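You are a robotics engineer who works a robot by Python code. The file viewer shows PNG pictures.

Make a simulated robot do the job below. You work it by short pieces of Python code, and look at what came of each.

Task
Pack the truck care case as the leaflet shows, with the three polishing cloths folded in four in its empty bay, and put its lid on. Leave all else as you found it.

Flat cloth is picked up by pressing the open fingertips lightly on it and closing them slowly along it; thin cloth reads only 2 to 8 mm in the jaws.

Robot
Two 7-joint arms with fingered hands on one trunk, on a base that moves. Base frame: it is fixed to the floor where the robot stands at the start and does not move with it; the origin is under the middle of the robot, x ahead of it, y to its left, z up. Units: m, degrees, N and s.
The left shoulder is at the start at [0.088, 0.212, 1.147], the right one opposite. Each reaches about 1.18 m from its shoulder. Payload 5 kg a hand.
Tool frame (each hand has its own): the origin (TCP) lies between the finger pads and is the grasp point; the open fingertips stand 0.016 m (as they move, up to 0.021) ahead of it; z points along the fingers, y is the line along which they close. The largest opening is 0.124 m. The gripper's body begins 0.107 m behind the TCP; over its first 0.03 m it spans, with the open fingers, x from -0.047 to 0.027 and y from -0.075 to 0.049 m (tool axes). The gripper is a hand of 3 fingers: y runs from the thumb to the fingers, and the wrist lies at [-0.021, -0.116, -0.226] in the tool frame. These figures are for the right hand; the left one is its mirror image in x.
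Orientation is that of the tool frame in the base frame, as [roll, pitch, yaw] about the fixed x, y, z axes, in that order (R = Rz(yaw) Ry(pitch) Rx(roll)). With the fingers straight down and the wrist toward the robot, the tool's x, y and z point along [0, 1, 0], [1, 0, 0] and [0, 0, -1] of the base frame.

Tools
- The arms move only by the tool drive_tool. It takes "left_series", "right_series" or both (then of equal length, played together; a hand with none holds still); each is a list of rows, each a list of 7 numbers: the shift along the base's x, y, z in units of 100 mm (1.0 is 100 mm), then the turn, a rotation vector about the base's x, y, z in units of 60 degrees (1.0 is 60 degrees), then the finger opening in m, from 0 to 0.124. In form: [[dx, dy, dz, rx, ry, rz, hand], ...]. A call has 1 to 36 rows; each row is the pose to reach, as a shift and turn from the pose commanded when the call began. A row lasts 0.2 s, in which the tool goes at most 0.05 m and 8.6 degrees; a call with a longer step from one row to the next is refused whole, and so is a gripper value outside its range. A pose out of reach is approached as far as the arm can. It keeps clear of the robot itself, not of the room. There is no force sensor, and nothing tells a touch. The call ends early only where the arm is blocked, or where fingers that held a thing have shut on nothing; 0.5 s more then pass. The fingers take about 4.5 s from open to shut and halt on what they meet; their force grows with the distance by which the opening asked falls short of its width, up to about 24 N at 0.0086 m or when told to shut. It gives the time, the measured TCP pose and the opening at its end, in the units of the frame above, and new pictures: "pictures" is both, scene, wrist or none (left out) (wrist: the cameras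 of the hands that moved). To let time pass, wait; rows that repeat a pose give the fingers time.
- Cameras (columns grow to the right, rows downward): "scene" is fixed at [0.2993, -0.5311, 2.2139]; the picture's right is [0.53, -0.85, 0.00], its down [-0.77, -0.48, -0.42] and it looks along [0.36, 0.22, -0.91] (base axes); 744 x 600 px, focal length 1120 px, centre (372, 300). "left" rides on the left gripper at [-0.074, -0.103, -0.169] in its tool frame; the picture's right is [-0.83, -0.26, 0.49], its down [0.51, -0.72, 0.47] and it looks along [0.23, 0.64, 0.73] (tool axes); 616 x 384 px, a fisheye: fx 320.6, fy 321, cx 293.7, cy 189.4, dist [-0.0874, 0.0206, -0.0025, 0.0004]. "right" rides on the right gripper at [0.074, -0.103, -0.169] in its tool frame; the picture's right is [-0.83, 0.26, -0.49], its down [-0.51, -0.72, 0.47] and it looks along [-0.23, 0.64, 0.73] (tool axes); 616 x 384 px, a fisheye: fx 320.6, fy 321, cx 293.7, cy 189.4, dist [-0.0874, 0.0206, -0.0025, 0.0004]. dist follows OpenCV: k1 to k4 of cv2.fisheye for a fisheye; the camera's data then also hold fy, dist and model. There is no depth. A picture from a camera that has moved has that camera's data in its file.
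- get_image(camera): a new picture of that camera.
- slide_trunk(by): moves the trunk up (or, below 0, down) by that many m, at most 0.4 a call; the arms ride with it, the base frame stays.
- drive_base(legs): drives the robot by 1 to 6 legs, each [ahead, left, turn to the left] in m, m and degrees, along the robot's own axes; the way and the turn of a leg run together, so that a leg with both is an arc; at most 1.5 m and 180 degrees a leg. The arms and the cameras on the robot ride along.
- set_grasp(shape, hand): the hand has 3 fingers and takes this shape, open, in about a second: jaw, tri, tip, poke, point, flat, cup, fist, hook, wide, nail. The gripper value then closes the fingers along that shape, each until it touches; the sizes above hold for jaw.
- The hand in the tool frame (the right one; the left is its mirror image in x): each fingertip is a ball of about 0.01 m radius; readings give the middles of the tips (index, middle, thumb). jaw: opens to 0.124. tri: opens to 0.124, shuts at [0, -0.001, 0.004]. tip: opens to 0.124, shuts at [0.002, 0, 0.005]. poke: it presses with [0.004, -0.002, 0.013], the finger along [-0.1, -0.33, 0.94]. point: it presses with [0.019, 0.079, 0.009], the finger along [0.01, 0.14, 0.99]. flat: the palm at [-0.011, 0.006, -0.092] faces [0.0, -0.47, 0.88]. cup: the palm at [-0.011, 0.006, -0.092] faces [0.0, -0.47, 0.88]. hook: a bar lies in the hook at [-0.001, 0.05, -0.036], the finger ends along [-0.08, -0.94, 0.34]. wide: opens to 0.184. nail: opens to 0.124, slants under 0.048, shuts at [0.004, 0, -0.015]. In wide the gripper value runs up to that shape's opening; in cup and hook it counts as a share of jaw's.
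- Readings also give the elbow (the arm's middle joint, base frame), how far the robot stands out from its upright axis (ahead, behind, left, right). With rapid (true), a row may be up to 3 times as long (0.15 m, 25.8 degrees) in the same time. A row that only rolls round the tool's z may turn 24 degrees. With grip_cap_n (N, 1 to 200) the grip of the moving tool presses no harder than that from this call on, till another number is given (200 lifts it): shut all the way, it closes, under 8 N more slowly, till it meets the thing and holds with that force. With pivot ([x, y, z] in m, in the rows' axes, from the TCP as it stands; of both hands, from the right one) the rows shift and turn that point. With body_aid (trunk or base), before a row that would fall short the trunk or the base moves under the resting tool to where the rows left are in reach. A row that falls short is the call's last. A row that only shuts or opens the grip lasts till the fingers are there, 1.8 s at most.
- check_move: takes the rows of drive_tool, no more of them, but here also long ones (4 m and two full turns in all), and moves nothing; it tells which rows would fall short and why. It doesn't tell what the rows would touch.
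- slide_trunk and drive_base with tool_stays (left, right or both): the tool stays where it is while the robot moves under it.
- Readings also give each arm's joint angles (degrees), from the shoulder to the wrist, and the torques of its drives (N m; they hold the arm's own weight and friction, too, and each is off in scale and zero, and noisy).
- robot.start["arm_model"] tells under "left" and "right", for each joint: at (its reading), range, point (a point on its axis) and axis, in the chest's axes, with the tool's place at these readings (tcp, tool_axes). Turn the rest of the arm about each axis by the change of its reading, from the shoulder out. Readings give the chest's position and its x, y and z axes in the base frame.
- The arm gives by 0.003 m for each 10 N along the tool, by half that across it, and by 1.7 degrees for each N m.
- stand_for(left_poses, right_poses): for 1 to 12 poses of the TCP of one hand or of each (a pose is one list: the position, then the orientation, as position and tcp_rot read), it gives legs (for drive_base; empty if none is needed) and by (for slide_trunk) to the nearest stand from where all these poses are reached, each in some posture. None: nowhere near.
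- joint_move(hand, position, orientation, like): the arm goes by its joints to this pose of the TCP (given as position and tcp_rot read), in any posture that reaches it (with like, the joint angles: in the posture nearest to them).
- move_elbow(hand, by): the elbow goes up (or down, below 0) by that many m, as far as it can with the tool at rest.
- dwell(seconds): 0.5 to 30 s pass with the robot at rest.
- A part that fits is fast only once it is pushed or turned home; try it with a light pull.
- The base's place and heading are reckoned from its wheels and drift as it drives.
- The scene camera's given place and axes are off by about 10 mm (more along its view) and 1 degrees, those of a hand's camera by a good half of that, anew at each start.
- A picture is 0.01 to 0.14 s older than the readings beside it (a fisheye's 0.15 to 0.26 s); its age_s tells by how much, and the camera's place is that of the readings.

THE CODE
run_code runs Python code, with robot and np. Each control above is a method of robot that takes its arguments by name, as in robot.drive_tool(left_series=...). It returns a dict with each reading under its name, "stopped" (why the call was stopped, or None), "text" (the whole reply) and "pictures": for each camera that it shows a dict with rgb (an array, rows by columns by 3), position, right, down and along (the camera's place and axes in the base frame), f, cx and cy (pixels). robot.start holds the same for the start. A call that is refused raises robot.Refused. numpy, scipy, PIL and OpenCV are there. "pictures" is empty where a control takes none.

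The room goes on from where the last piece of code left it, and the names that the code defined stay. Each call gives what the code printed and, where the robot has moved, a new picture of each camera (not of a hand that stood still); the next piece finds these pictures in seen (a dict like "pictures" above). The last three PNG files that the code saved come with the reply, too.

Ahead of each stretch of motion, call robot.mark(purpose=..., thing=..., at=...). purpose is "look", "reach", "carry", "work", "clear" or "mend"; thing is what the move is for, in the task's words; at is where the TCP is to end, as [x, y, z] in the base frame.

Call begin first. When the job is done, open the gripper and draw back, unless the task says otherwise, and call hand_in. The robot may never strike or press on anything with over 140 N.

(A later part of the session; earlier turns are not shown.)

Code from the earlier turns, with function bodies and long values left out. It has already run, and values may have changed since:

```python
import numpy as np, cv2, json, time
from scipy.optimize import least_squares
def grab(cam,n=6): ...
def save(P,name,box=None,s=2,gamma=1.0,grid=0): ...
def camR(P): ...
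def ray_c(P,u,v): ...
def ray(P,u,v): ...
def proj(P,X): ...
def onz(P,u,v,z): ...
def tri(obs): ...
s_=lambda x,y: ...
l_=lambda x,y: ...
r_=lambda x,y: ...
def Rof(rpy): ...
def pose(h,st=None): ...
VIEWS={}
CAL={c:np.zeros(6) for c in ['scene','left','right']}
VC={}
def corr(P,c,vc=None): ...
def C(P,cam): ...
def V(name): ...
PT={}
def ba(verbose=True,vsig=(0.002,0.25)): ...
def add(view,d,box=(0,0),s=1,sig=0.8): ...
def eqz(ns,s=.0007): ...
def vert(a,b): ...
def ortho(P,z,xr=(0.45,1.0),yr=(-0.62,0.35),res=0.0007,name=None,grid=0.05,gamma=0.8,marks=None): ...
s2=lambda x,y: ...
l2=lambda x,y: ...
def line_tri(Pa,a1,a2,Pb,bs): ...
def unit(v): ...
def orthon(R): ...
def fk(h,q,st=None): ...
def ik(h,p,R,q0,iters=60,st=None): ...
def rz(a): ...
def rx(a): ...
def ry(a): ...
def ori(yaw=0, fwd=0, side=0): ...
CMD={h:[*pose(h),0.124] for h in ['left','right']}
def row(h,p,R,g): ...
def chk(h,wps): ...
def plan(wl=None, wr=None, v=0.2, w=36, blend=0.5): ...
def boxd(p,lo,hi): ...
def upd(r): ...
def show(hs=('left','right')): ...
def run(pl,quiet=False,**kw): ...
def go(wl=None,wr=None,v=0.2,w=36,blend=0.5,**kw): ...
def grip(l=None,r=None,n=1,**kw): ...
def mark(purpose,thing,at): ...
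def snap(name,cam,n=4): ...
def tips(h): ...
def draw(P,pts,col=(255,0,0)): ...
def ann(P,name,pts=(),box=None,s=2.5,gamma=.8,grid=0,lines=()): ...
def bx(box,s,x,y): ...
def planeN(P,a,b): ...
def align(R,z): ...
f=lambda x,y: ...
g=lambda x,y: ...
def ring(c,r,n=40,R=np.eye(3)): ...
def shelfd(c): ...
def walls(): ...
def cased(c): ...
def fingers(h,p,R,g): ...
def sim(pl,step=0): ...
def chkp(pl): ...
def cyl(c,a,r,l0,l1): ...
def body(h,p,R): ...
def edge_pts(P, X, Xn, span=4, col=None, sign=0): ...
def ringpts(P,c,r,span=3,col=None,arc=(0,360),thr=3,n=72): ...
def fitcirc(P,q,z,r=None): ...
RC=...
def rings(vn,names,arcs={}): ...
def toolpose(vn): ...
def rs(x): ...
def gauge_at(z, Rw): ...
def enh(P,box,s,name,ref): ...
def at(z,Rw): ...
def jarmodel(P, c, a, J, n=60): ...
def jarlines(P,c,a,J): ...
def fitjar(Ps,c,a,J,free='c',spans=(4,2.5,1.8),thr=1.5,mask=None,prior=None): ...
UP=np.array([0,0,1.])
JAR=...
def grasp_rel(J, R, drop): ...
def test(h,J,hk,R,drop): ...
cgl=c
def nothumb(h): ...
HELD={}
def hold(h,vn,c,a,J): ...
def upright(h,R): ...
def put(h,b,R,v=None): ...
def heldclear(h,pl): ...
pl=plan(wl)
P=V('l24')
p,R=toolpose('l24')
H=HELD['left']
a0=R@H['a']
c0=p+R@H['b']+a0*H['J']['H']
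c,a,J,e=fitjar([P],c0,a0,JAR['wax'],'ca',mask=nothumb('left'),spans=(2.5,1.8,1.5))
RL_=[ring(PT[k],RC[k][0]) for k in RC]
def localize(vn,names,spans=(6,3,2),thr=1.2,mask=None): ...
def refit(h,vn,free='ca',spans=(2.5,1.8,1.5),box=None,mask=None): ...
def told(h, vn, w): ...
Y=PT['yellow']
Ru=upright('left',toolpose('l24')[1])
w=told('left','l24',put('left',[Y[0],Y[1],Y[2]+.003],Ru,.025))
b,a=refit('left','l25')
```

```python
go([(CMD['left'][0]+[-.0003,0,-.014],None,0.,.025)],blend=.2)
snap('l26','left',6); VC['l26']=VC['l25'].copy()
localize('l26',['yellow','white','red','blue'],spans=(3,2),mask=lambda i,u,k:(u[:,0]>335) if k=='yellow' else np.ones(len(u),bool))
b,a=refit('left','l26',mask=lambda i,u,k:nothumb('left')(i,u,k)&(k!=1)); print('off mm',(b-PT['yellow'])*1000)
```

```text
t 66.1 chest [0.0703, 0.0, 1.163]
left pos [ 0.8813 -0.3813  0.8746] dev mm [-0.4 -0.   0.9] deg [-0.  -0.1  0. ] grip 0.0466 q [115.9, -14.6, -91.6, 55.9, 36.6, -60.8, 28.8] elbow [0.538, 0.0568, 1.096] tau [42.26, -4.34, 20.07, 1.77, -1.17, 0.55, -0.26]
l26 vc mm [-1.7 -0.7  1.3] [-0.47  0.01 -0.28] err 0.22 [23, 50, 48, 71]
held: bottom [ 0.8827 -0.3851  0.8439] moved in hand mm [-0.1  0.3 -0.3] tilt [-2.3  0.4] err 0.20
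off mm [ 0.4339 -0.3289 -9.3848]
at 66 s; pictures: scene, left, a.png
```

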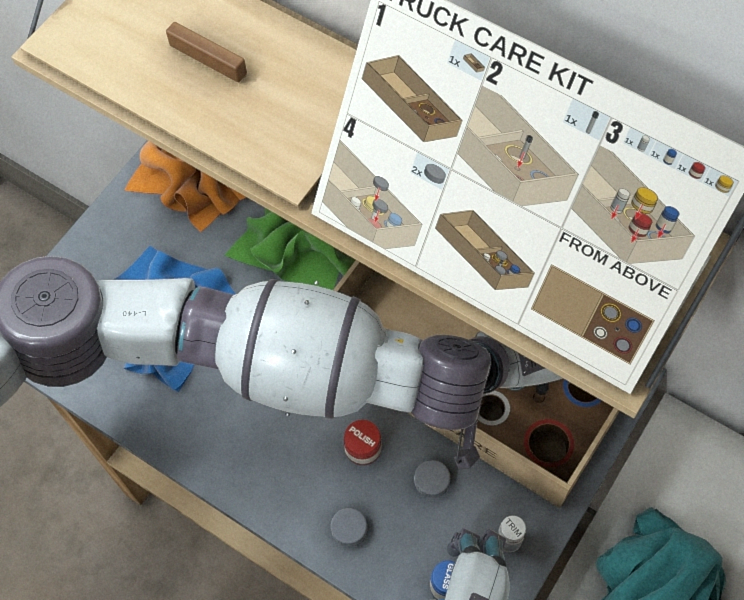

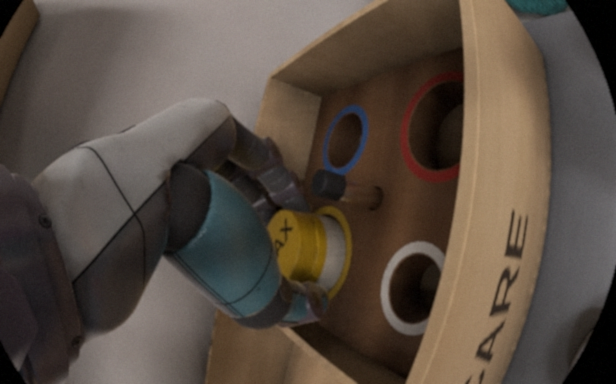

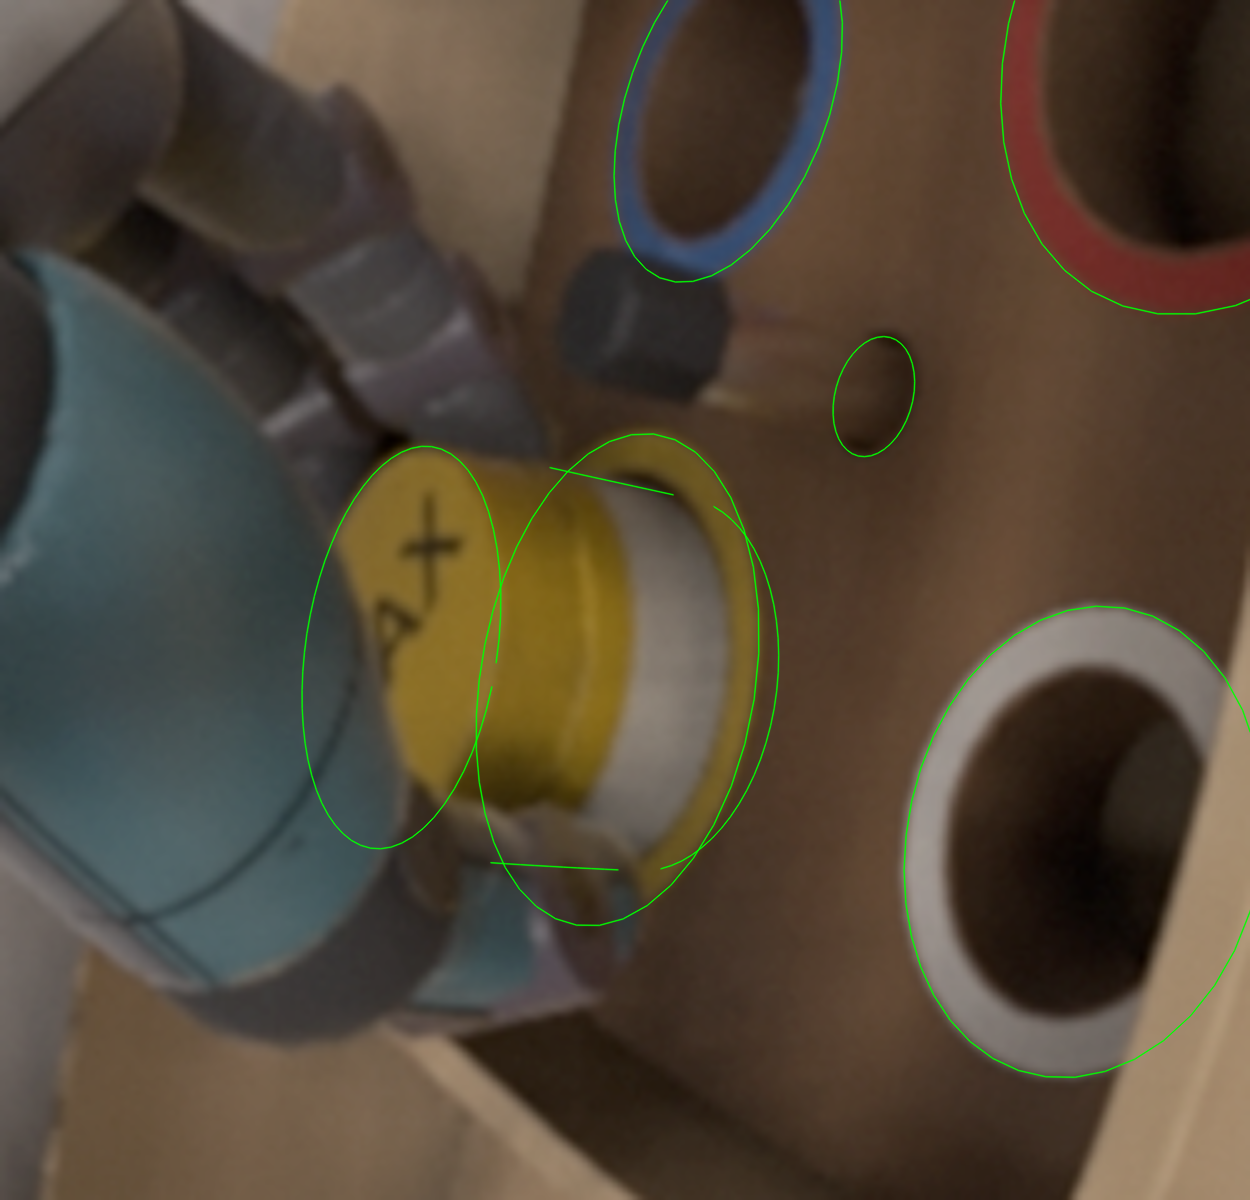

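```python
mark('clear','wax jar',[.7,-.1,.97])
grip(l=.06,r=0.,n=2,grip_cap_n=10)
snap('l27','left',6); VC['l27']=VC['l26'].copy()
P=V('l27'); c0=np.r_[Y[:2],.8705]
c,a,J,e=fitjar([P],c0,UP,JAR['wax'],'c',mask=lambda i,u,k:nothumb('left')(i,u,k)&(k==0),spans=(4,2.5),prior=lambda c,a,J:(c-c0)[:2]/.001); print(c,e)
ann(P,'a.png',box=(200,120,450,360),s=5,lines=jarlines(P,c,a,J)[:1])
```

```text
t 68.2 chest [0.0696, 0.0002, 1.1631]
left pos [ 0.8799 -0.3811  0.8745] dev mm [-1.8  0.2  0.8] deg [ 0.2 -0.1  0. ] grip 0.0622 q [115.9, -14.6, -91.5, 56.0, 36.7, -61.0, 28.7] elbow [0.538, 0.0568, 1.096] tau [42.78, -1.5, 18.28, -1.02, -1.23, 1.15, -0.21]
right pos [ 0.5627 -0.4484  0.8697] dev mm [-0.6  0.  -0. ] deg [ 0.  -0.1  0. ] grip 0.0332 q [54.5, 109.7, -49.6, 128.3, 46.2, -10.5, 69.8] elbow [0.059, -0.671, 1.287] tau [13.7, 33.61, 18.42, -1.89, -0.22, 1.46, -0.18]
[ 0.8822 -0.3855  0.8716] 0.30877447699870736
at 68 s; pictures: scene, right, left, a.png
```

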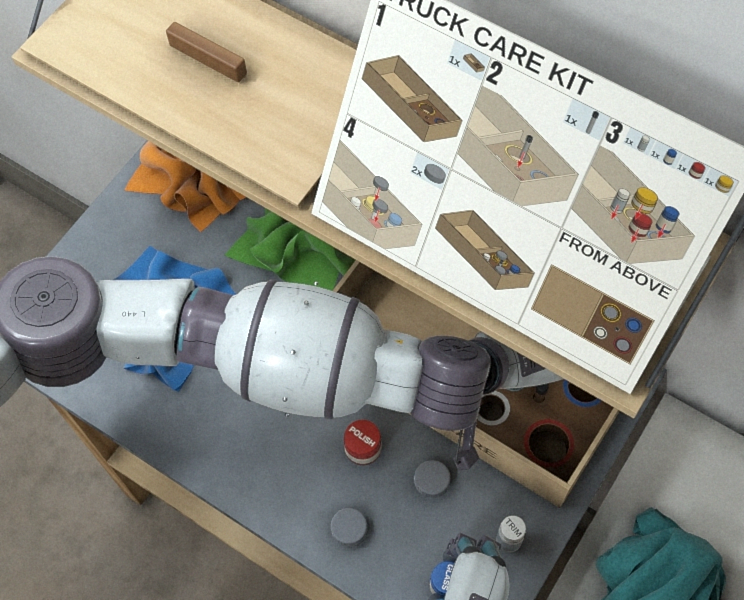

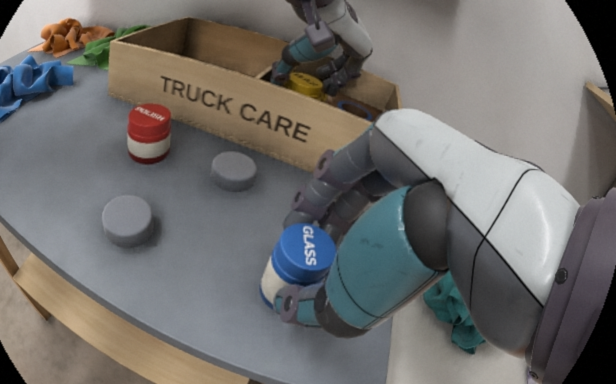

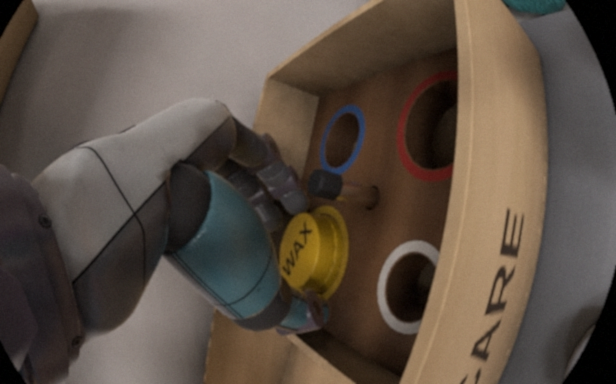

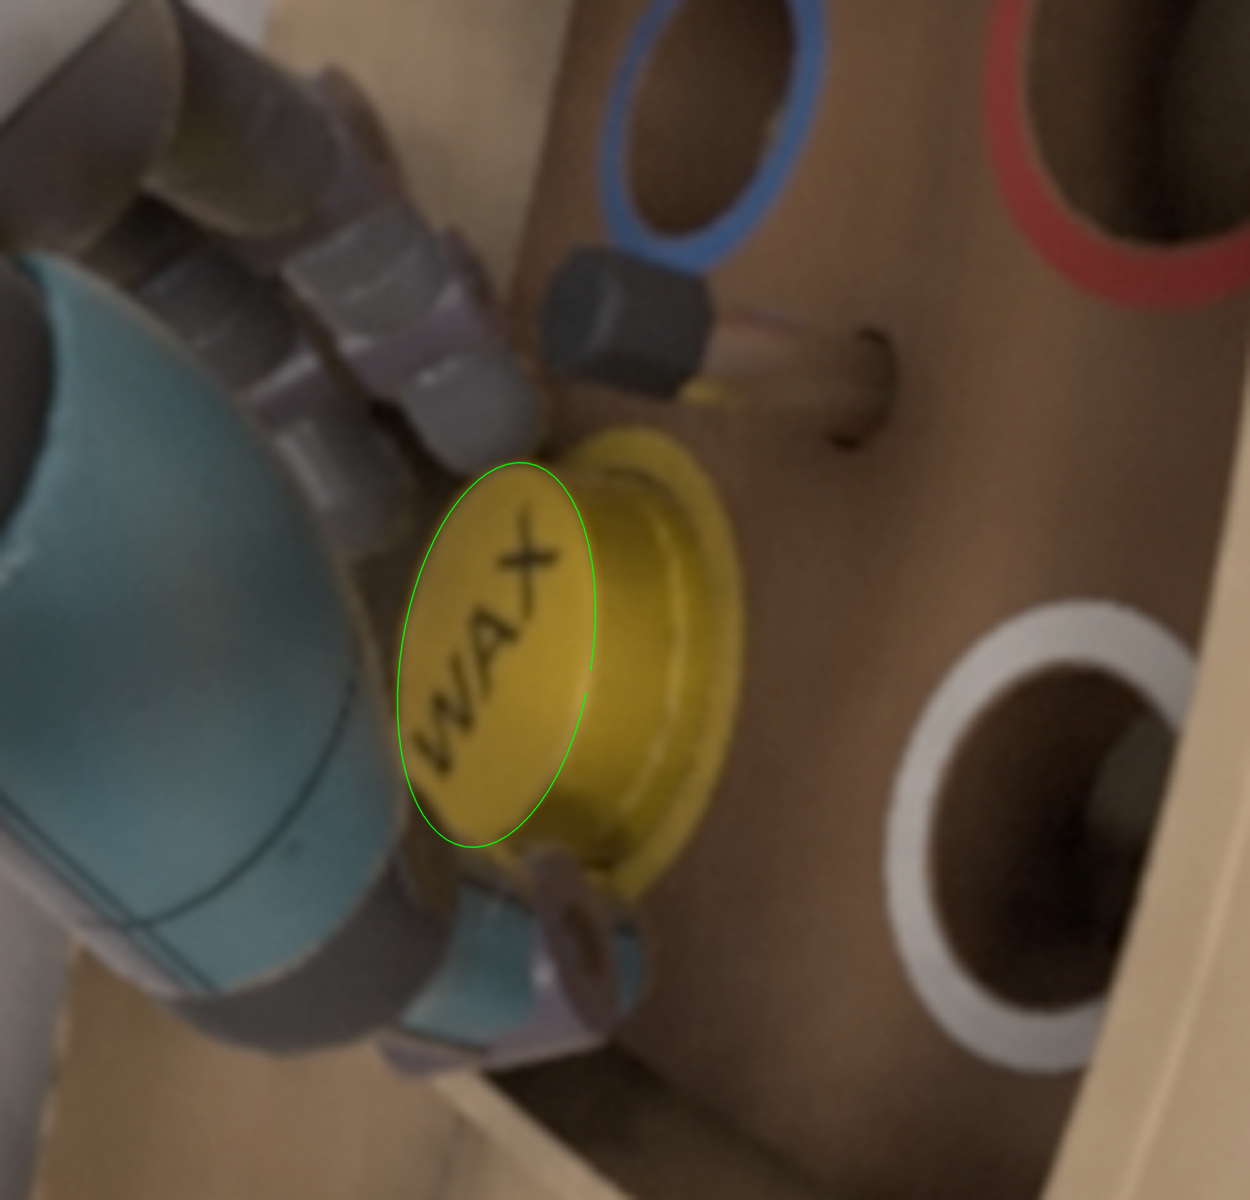

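```python
save(V('s21'),'a.png',box=(80,130,360,400),s=5,gamma=.75)
save(V('l18'),'b.png',box=(220,100,420,380),s=5,gamma=.75)
save(V('l0'),'c.png',box=(240,100,440,384),s=5,gamma=.7)
```

```text
at 68 s; pictures: a.png, b.png, c.png
```

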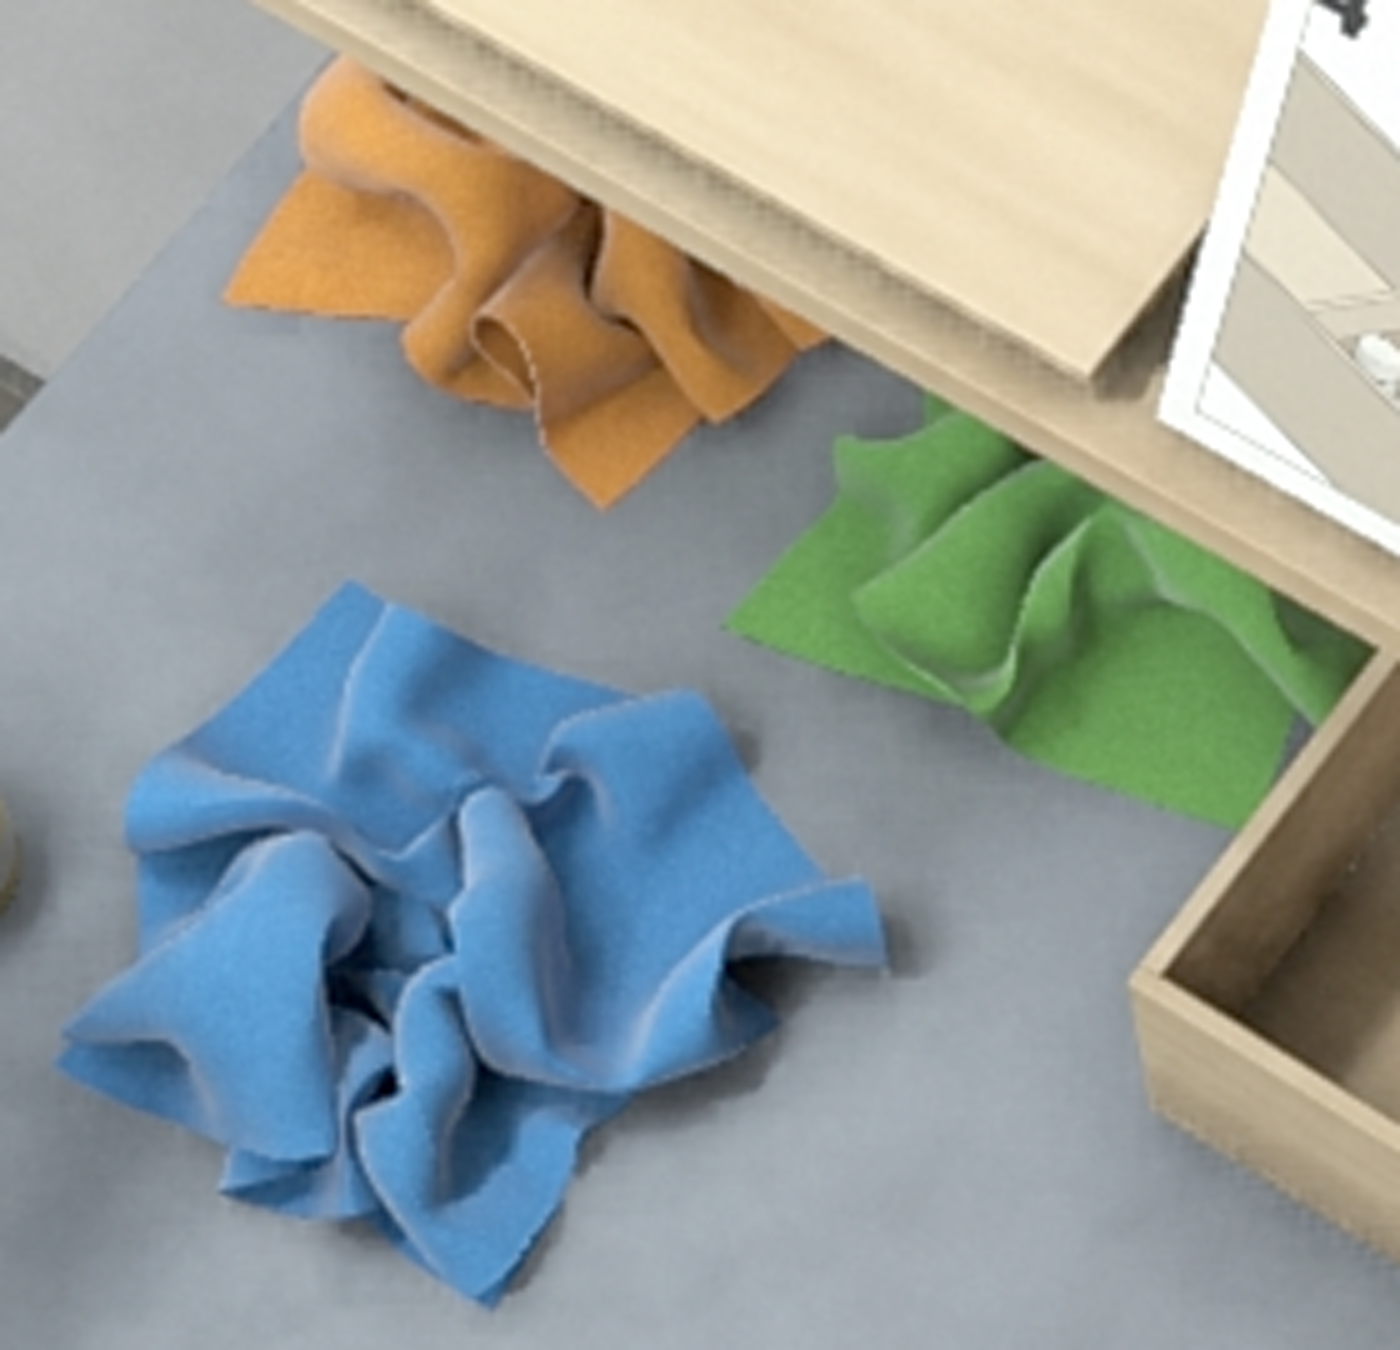

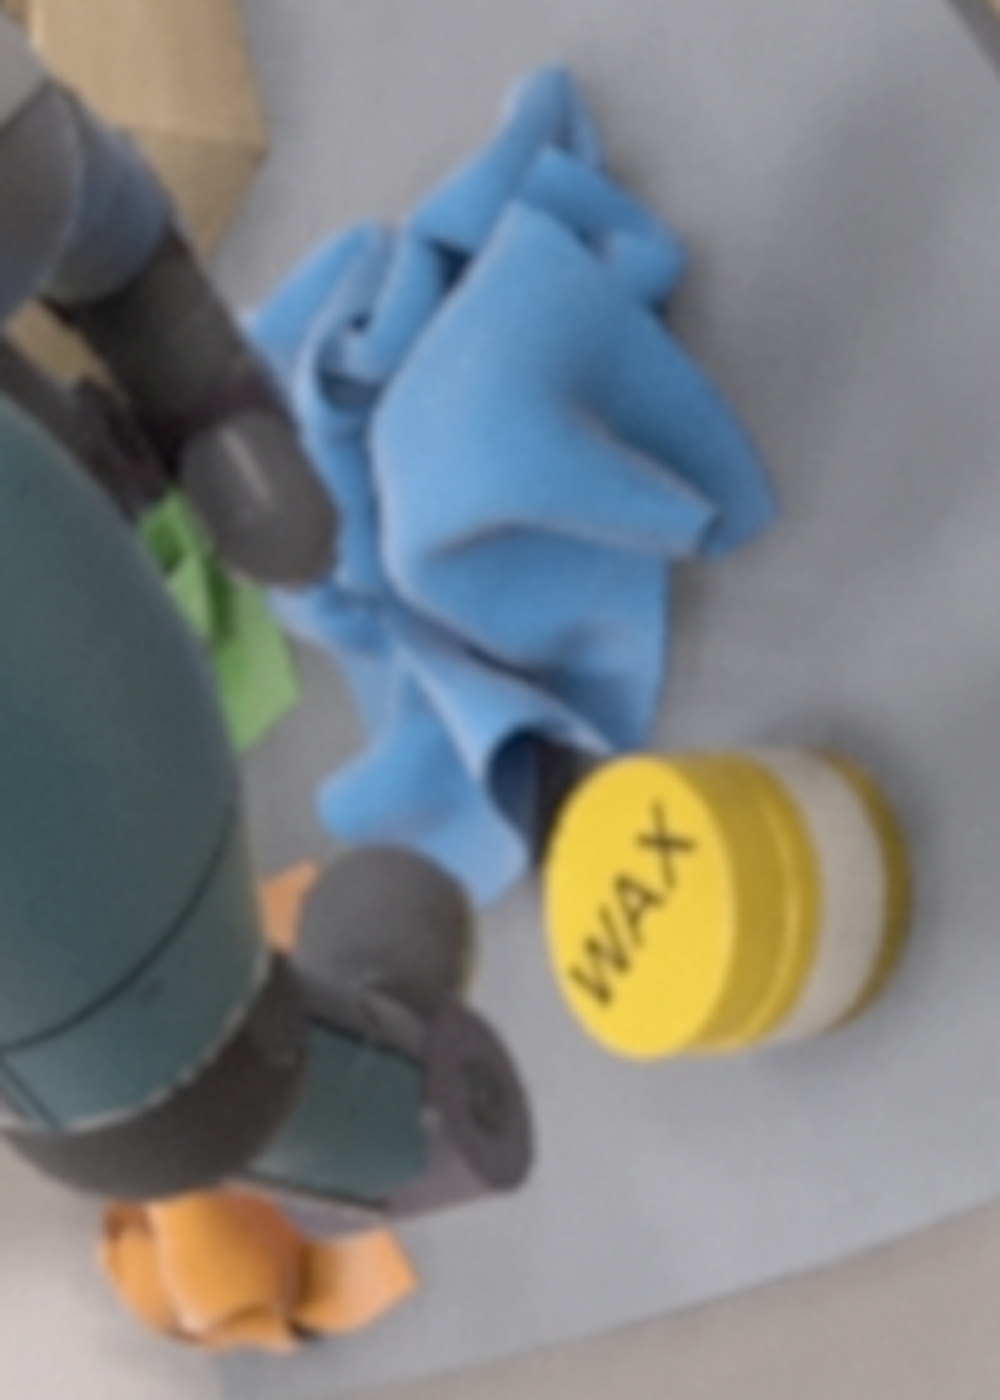

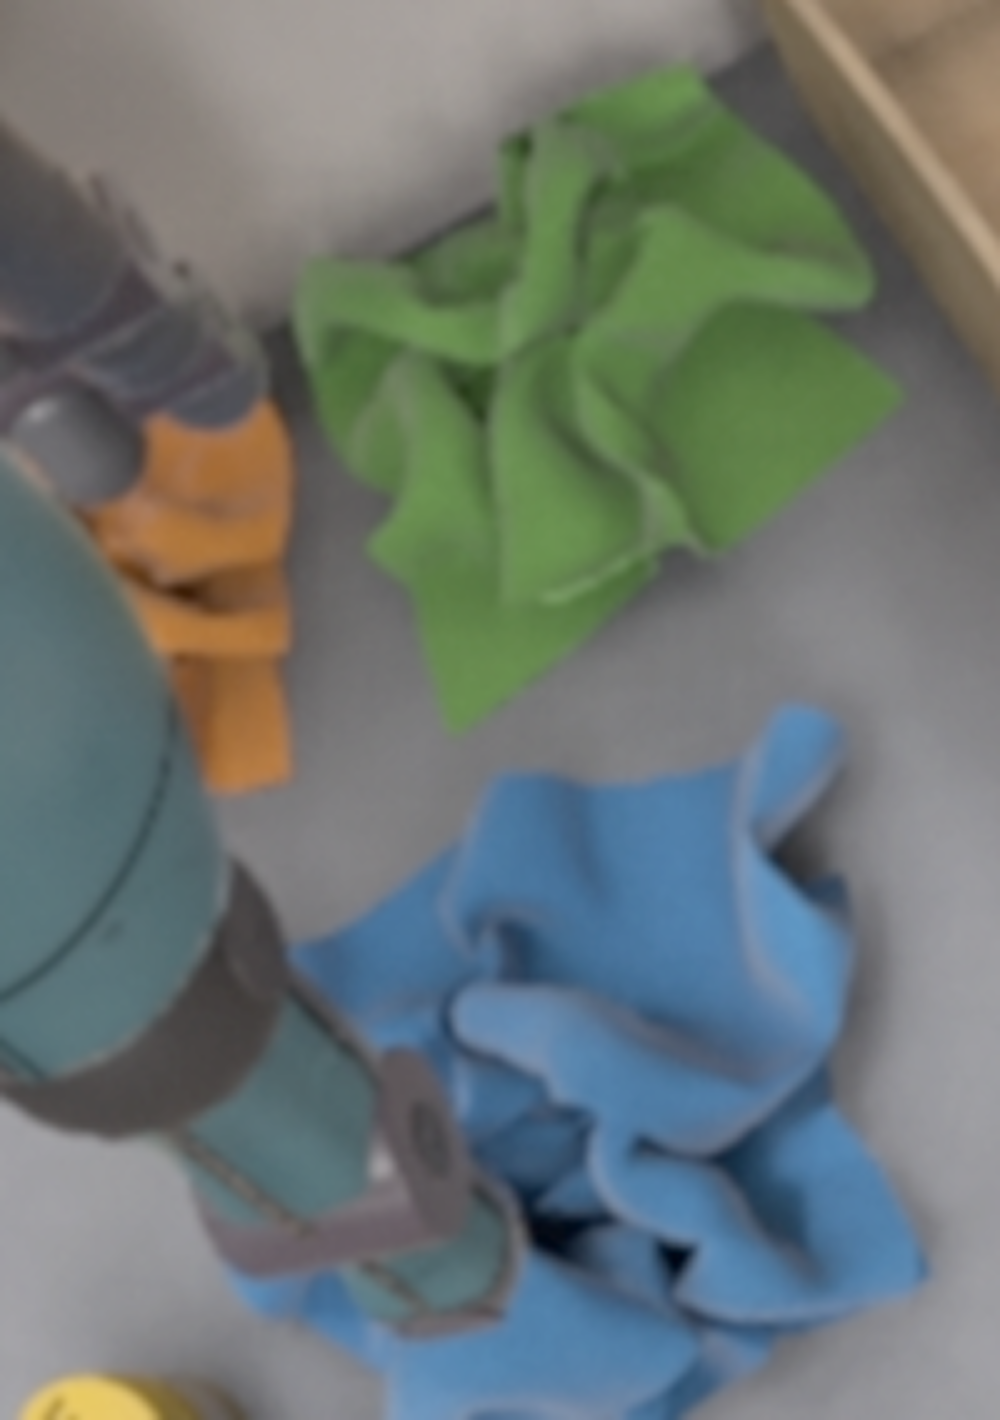

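```python
snap('r27','right')
c,a,J,e=fitjar([V('r27')],cgl,UP,JAR['glass'],'c',mask=nothumb('right'),spans=(3,2),prior=lambda c,a,J:np.r_[(c[2]-cgl[2])/.0005]); print(c,cgl,e)
hold('right','r27',c,UP,JAR['glass'])
B=PT['blue']; RB=upright('right',ori(-22,11,17)); Rt=ry(-5)@RB; b0=c-[0,0,J['H']]; offR=np.array([.002,.002,0])
pl_,Rl_=CMD['left'][:2]
wl=[(pl_+[-.004,0,.028],ry(-3)@Rl_,.06,.07),([.82,-.33,.94],None,.055,.15),([.74,-.15,.965],None,.045),([.66,.05,.965],ori(-52,3,10),None),([.64,.12,.955],ori(-55,0,0),None),([.63,.14,.95],None,None),([.625,.15,.94],None,None)]
wr=[put('right',b0+[0,0,.025],CMD['right'][1],.07),put('right',b0+[0,0,.075],None or CMD['right'][1]),put('right',[.62,-.45,.918],ori(-10,11,17)),put('right',[.73,-.47,.92],Rt),put('right',[.785,-.478,.916],Rt),put('right',[B[0]-.025,B[1]-.008,.878],Rt,.15),put('right',B-offR+[0,0,.010],RB,.07)]
pl=plan(wl,wr); sim(pl,4); heldclear('right',pl); chkp(pl)
```

```text
[ 0.5652 -0.447   0.8834] [ 0.5659 -0.4472  0.8825] 0.40446594343865633
left 0 [ 0.881 -0.381  0.877] [116. -15. -91.  56.  37. -61.  29.] elbow [0.54 0.06 1.1 ] wrist [ 0.716 -0.347  1.067] shelf 0.044 case 0.055 fing 0.000
left 4 [ 0.845 -0.352  0.924] [119.  -8. -91.  71.  34. -68.  34.] elbow [0.55 0.11 1.12] wrist [ 0.671 -0.318  1.106] shelf 0.039 case 0.068 fing 0.028
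left 8 [ 0.777 -0.233  0.953] [121.   8. -90.  98.  35. -77.  39.] elbow [0.56 0.24 1.14] wrist [ 0.603 -0.2    1.136] shelf 0.080 case 0.093 fing 0.031
left 12 [ 0.716 -0.091  0.965] [121.  27. -87. 117.  42. -76.  38.] elbow [0.53 0.4  1.14] wrist [ 0.564 -0.04   1.162] shelf 0.100 case 0.118 fing 0.047
left 16 [0.66  0.055 0.963] [119.  50. -81. 125.  68. -63.  24.] elbow [0.42 0.56 1.13] wrist [0.571 0.145 1.184] shelf 0.118 case 0.203 fing 0.164
left 20 [0.632 0.136 0.951] [117.  61. -79. 124.  85. -59.   8.] elbow [0.35 0.61 1.13] wrist [0.583 0.243 1.176] shelf 0.122 case 0.269 fing 0.242
left 24 [0.625 0.15  0.94 ] [116.  63. -80. 125.  85. -58.   7.] elbow [0.33 0.62 1.13] wrist [0.576 0.257 1.165] shelf 0.129 case 0.279 fing 0.254
left 25 rows; clear shelf 0.034 case 0.055 fingers-case 0.000 table 0.102; ik err 0.0001; max dq 9 [116.  63. -80. 125.  85. -58.   7.]
right 0 [ 0.563 -0.448  0.872] [ 54. 110. -49. 128.  47. -10.  70.] elbow [ 0.06 -0.67  1.29] wrist [ 0.41  -0.535  1.056] shelf 0.243 case 0.141 fing 0.126
right 4 [ 0.563 -0.448  0.923] [ 48. 118. -41. 129.  54.  -6.  69.] elbow [ 0.06 -0.64  1.36] wrist [ 0.409 -0.535  1.107] shelf 0.207 case 0.163 fing 0.141
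right 8 [ 0.592 -0.45   0.956] [ 47. 118. -35. 129.  57. -13.  73.] elbow [ 0.07 -0.64  1.36] wrist [ 0.431 -0.521  1.14 ] shelf 0.165 case 0.162 fing 0.128
right 12 [ 0.649 -0.457  0.966] [ 45. 108. -25. 125.  54. -28.  78.] elbow [ 0.09 -0.67  1.29] wrist [ 0.474 -0.505  1.145] shelf 0.121 case 0.138 fing 0.083
right 16 [ 0.729 -0.471  0.967] [ 45.  79.  -8. 118.  49. -54.  64.] elbow [ 0.14 -0.68  1.06] wrist [ 0.54  -0.495  1.135] shelf 0.088 case 0.114 fing 0.046
right 20 [ 0.833 -0.479  0.933] [ 65.  62. -20. 103.  44. -59.  51.] elbow [ 0.24 -0.63  0.97] wrist [ 0.644 -0.502  1.101] shelf 0.060 case 0.078 fing 0.022
right 24 [ 0.874 -0.474  0.911] [ 72.  56. -25.  94.  45. -63.  46.] elbow [ 0.29 -0.6   0.96] wrist [ 0.699 -0.497  1.094] shelf 0.025 case 0.060 fing 0.018
right 25 rows; clear shelf 0.025 case 0.060 fingers-case 0.018 table 0.104; ik err 0.0001; max dq 13 [ 72.  56. -25.  94.  45. -63.  46.]
 hands apart: min 0.068 at row 4, end 0.492
 held clear of walls 0.013, of gauge 0.025
every row is in reach
left
at 68 s; pictures: scene
```

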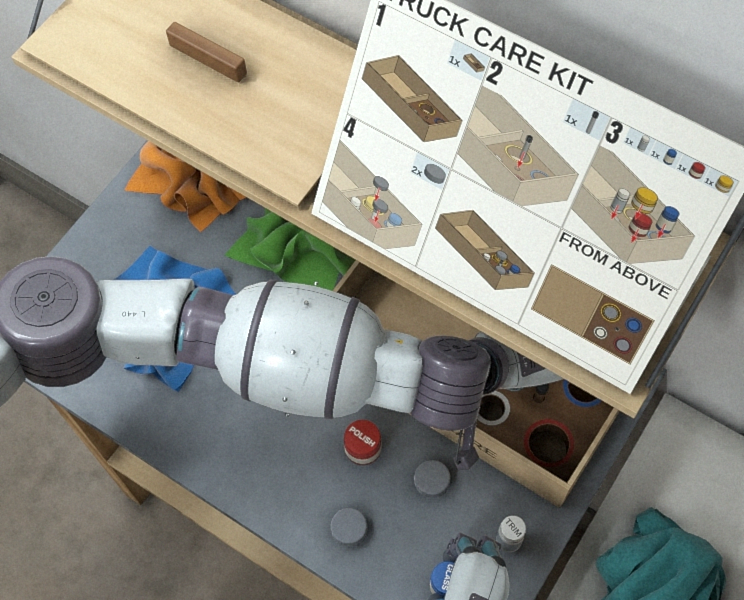

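```python
mark('carry','glass bottle',put('right',B+[0,0,-.02],RB)[0])
run(pl)
snap('r28','right',6)
nth=lambda i,u,k:nothumb('right')(i,u,k)
ann(V('r28'),'b.png',box=(120,140,400,384),s=4,lines=[ring(PT[k],RC[k][0]) for k in RC])
localize('r28',['white','red','yellow'],mask=lambda i,u,k:(u[:,0]<300))
b,a=refit('right','r28'); print('off mm',(b-PT['blue'])*1000)
```

```text
t 73.9 chest [0.0699, -0.0001, 1.1654]
left pos [0.6246 0.1507 0.9399] dev mm [-0.4  0.7 -0.1] deg [-0.1  0.2  0.1] grip 0.0465 q [114.5, 63.5, -79.0, 124.6, 85.2, -58.3, 6.8] elbow [0.3302, 0.6239, 1.1269] tau [28.92, 3.96, 22.27, 0.08, 0.05, 1.37, -0.3]
right pos [ 0.8744 -0.4743  0.9112] dev mm [ 0.4 -0.2 -0. ] deg [-0.1 -0.2 -0.1] grip 0.0321 q [72.0, 55.9, -24.7, 94.6, 44.2, -62.9, 46.3] elbow [0.29, -0.5991, 0.9581] tau [36.23, 25.36, 21.3, 6.32, -0.5, 1.98, -0.31]
r28 vc mm [4.6 5.7 0.1] [0.02 0.79 0.79] err 0.11 [20, 11, 72]
held: bottom [ 0.881  -0.4655  0.8626] moved in hand mm [-0.6  1.2  0.9] tilt [-0.8  0.2] err 0.33
off mm [2.1703 6.2162 9.2892]
at 74 s; pictures: scene, right, left, b.png, a.png
```

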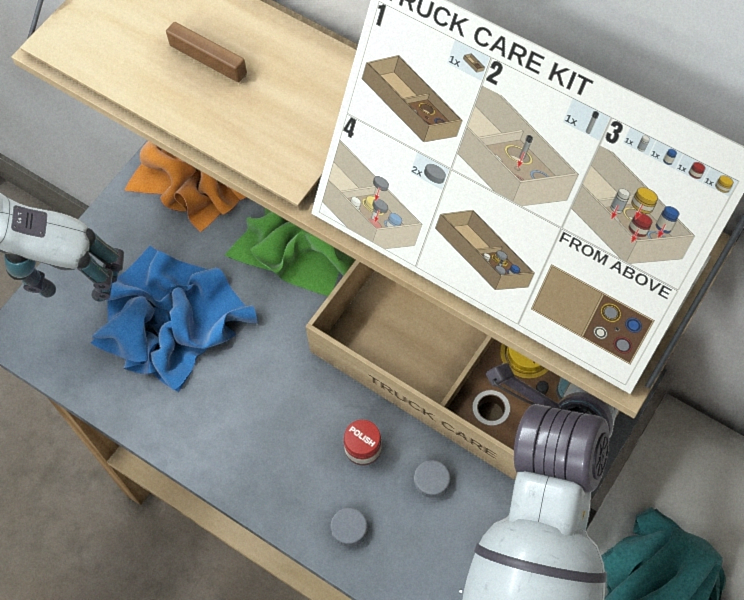

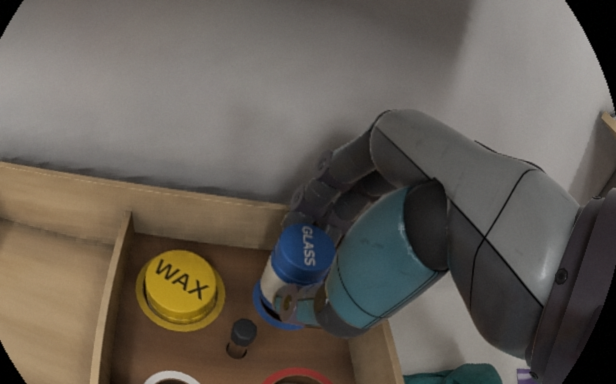

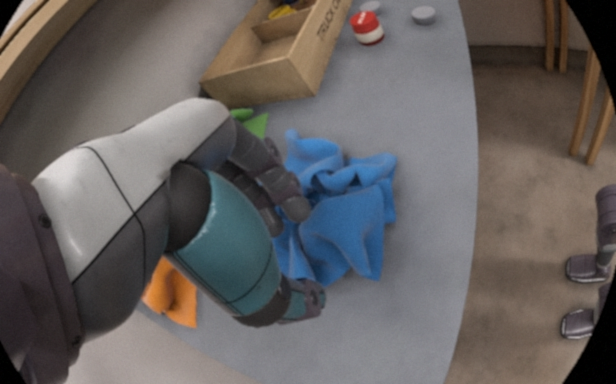

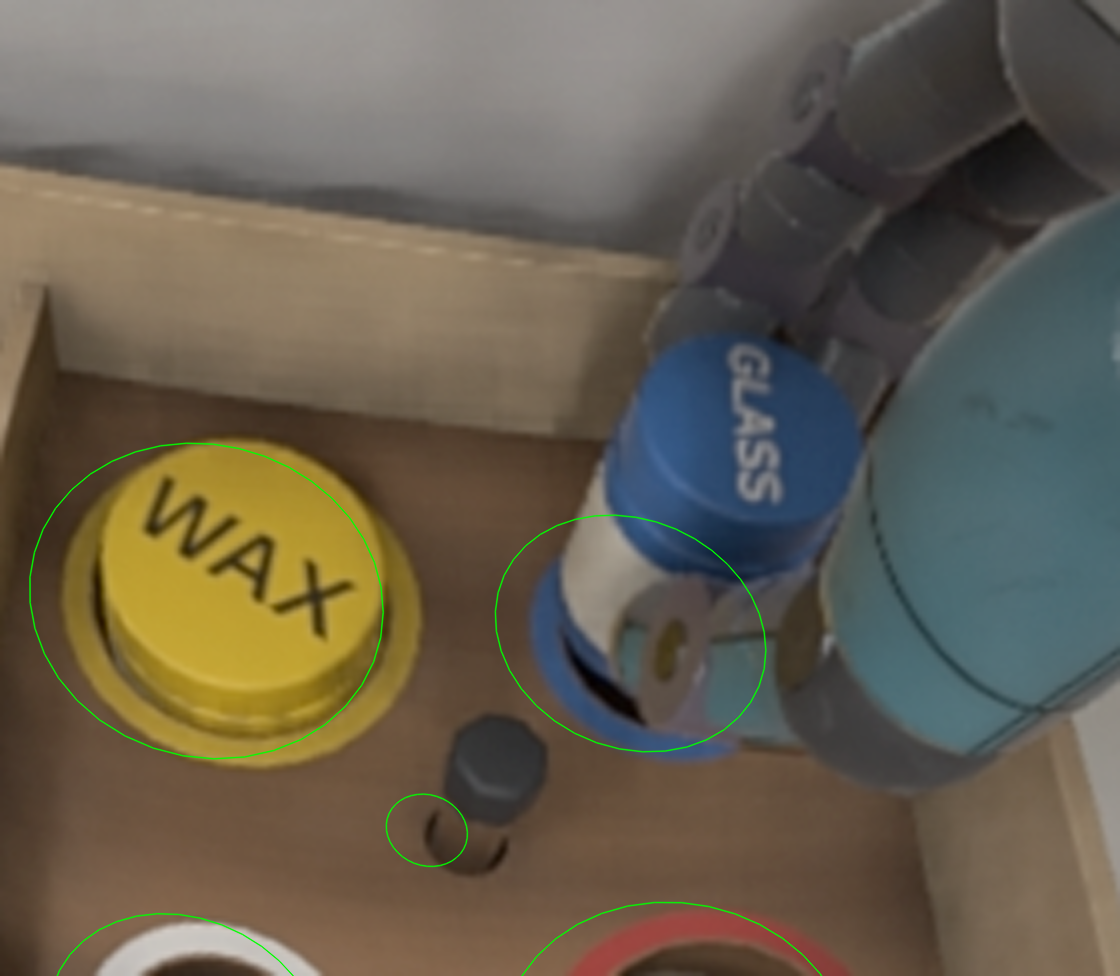

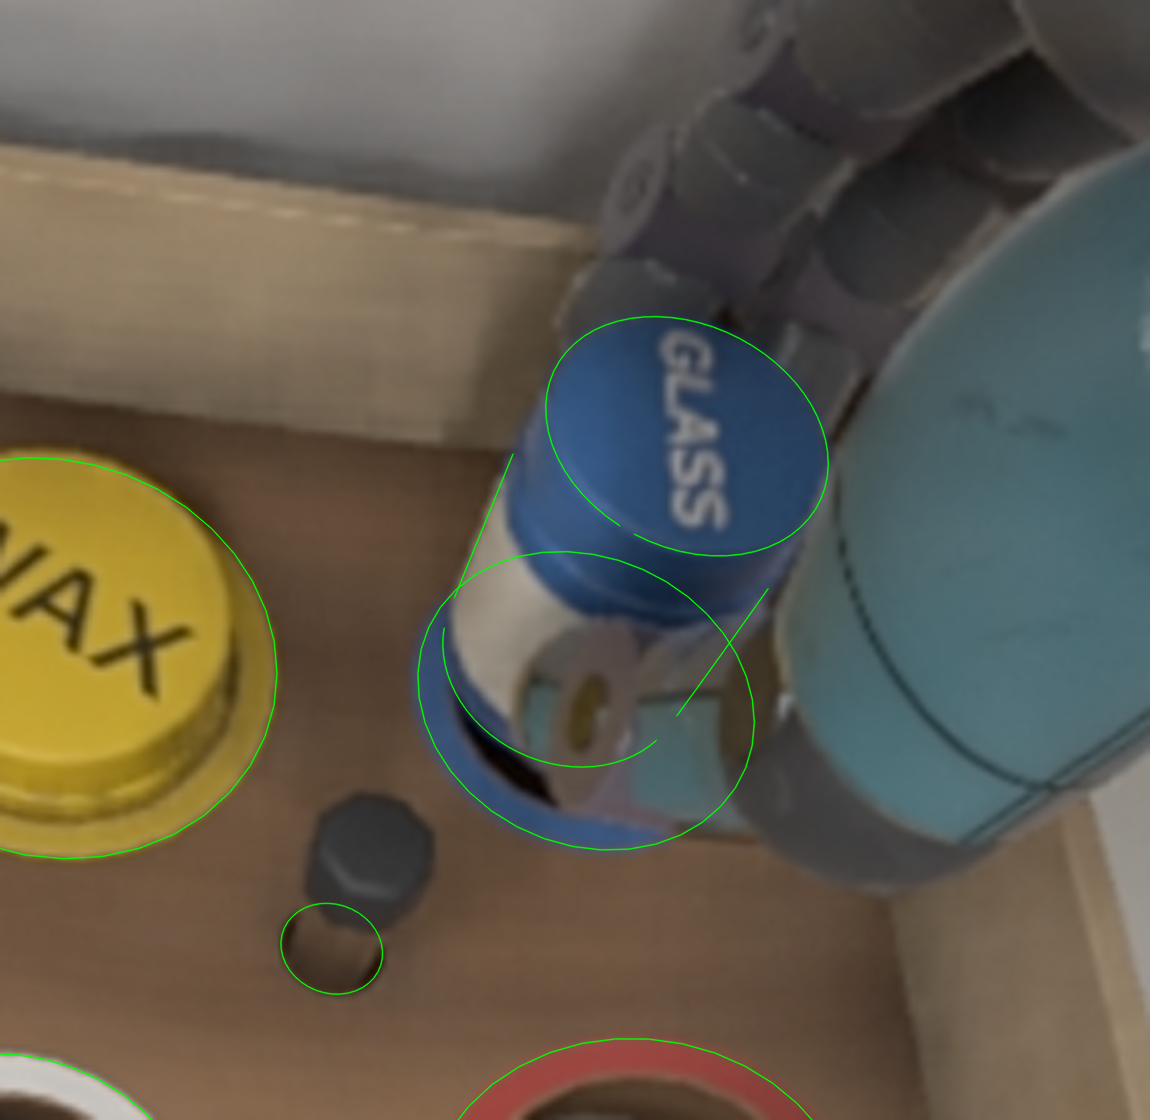

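```python
mB=lambda i,u,k:(u[:,0]<300)&((u[:,1]>283) if k=='blue' else (u[:,1]>262))
localize('r28',['white','red','yellow','blue'],spans=(2.5,2),mask=mB)
b,a=refit('right','r28'); print('off mm',(b-PT['blue'])*1000)
def mouth(h,vn,hk,dz=.003):
    T=PT[hk]; Ru=upright(h,toolpose(vn)[1]); w=told(h,vn,put(h,[T[0],T[1],T[2]+dz],Ru,.025))
    ww=[(w[0]+[0,0,.004],w[1],0.,.025),w]
    return go(ww,None,blend=.2) if h=='left' else go(None,ww,blend=.2)
mouth('right','r28','blue')
snap('r29','right',6); VC['r29']=VC['r28'].copy()
localize('r29',['white','red','yellow','blue'],spans=(3,2),mask=mB)
b,a=refit('right','r29'); print('off mm',(b-PT['blue'])*1000)
```

```text
r28 vc mm [ 1.6  9.3 -0.5] [-0.86  0.06  0.63] err 0.17 [20, 12, 54, 27]
held: bottom [ 0.8806 -0.4654  0.8648] moved in hand mm [-0.1 -0.   0.2] tilt [-1.7  1. ] err 0.24
off mm [ 1.7998  6.295  11.5118]
t 75.1 chest [0.07, 0.0001, 1.1654]
right pos [ 0.8749 -0.4814  0.9023] dev mm [ 0.9  0.  -0.5] deg [ 0.2 -0.2 -0.2] grip 0.0321 q [72.1, 55.8, -24.6, 92.8, 46.2, -63.1, 45.1] elbow [0.2909, -0.599, 0.9578] tau [37.08, 25.11, 21.33, 6.68, -0.55, 2.04, -0.19]
r29 vc mm [3.  8.6 1.8] [-0.62  0.05  0.21] err 0.18 [22, 13, 49, 26]
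held: bottom [ 0.8807 -0.4725  0.8571] moved in hand mm [-0.1 -0.  -0.7] tilt [-0.2 -0.2] err 0.20
off mm [ 1.8611 -0.8323  3.8014]
at 75 s; pictures: scene, right, a.png
```

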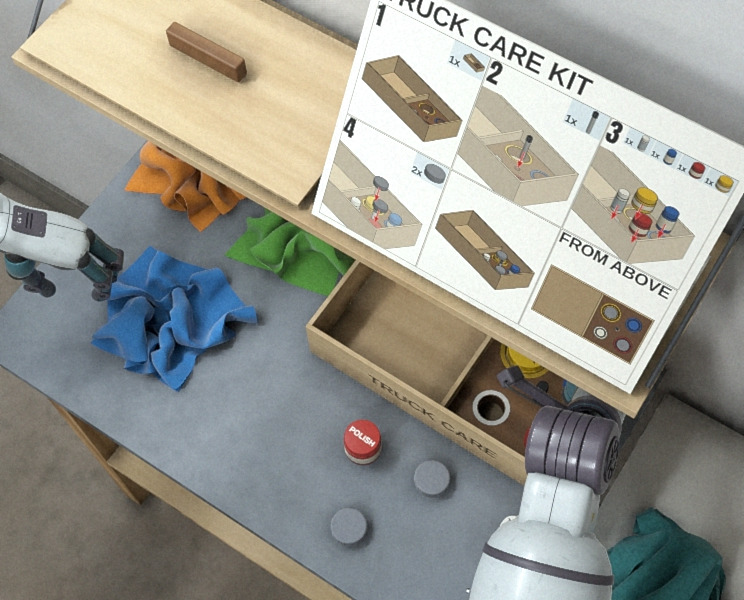

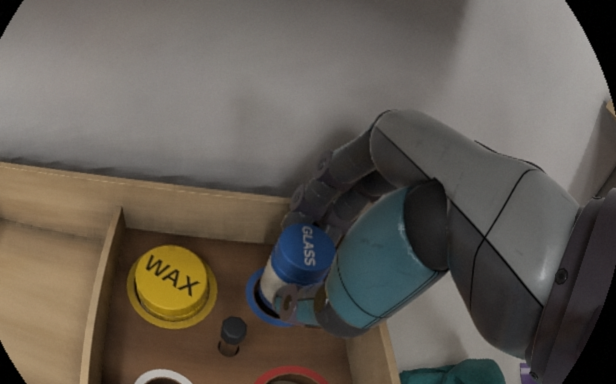

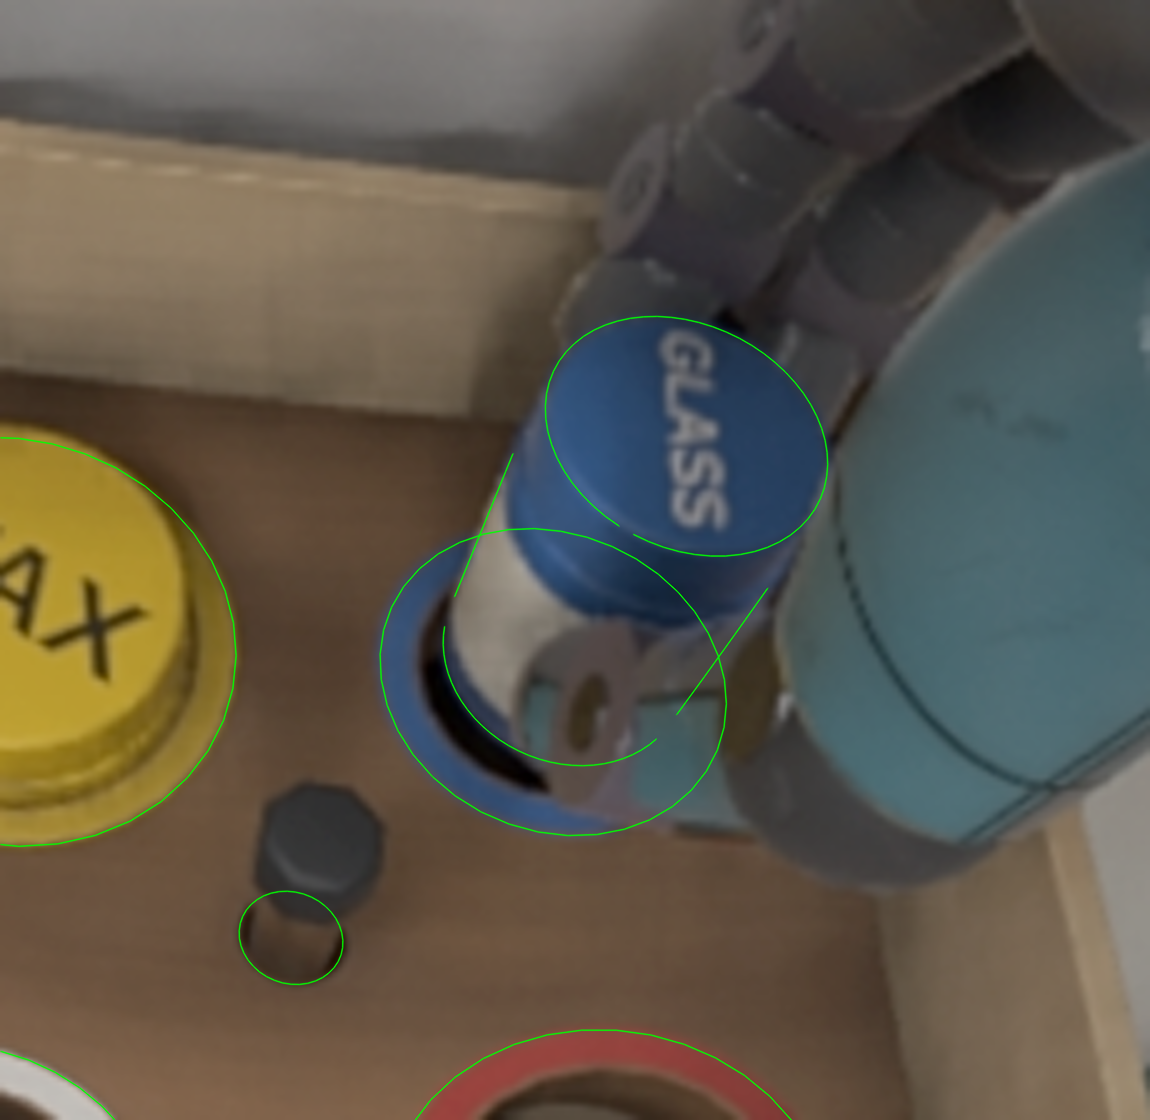

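```python
def sink(h,d,depth):
    p=CMD[h][0]+[-d[0],-d[1],0]
    ww=[(p+[0,0,-.001],None,0.,.01),(p+[0,0,-depth],None,0.,.03)]
    return go(ww,None,blend=.2) if h=='left' else go(None,ww,blend=.2)
sink('right',(b-PT['blue'])*.85,.025)
snap('r30','right',6); VC['r30']=VC['r29'].copy()
localize('r30',['white','red','yellow','blue'],spans=(3,2),mask=mB)
b,a=refit('right','r30',mask=lambda i,u,k:nth(i,u,k)&(k!=1)); print('off mm',(b-PT['blue'])*1000)
```

```text
t 76.8 chest [0.0698, 0.0006, 1.1655]
right pos [ 0.8724 -0.4795  0.8792] dev mm [-0.   1.2  1.4] deg [-0.1 -0.3  0.1] grip 0.033 q [69.9, 55.5, -24.5, 92.8, 45.1, -61.0, 45.4] elbow [0.284, -0.5981, 0.9489] tau [34.08, 28.03, 20.56, 4.42, -0.93, 1.17, -0.2]
r30 vc mm [3.6 8.9 1.7] [-0.65  0.05  0.06] err 0.23 [28, 13, 39, 9]
held: bottom [ 0.8784 -0.4708  0.8346] moved in hand mm [0.5 0.  0.6] tilt [ 0.4 -0.1] err 0.18
off mm [ -0.4527   0.9419 -18.74  ]
at 77 s; pictures: scene, right, a.png
```

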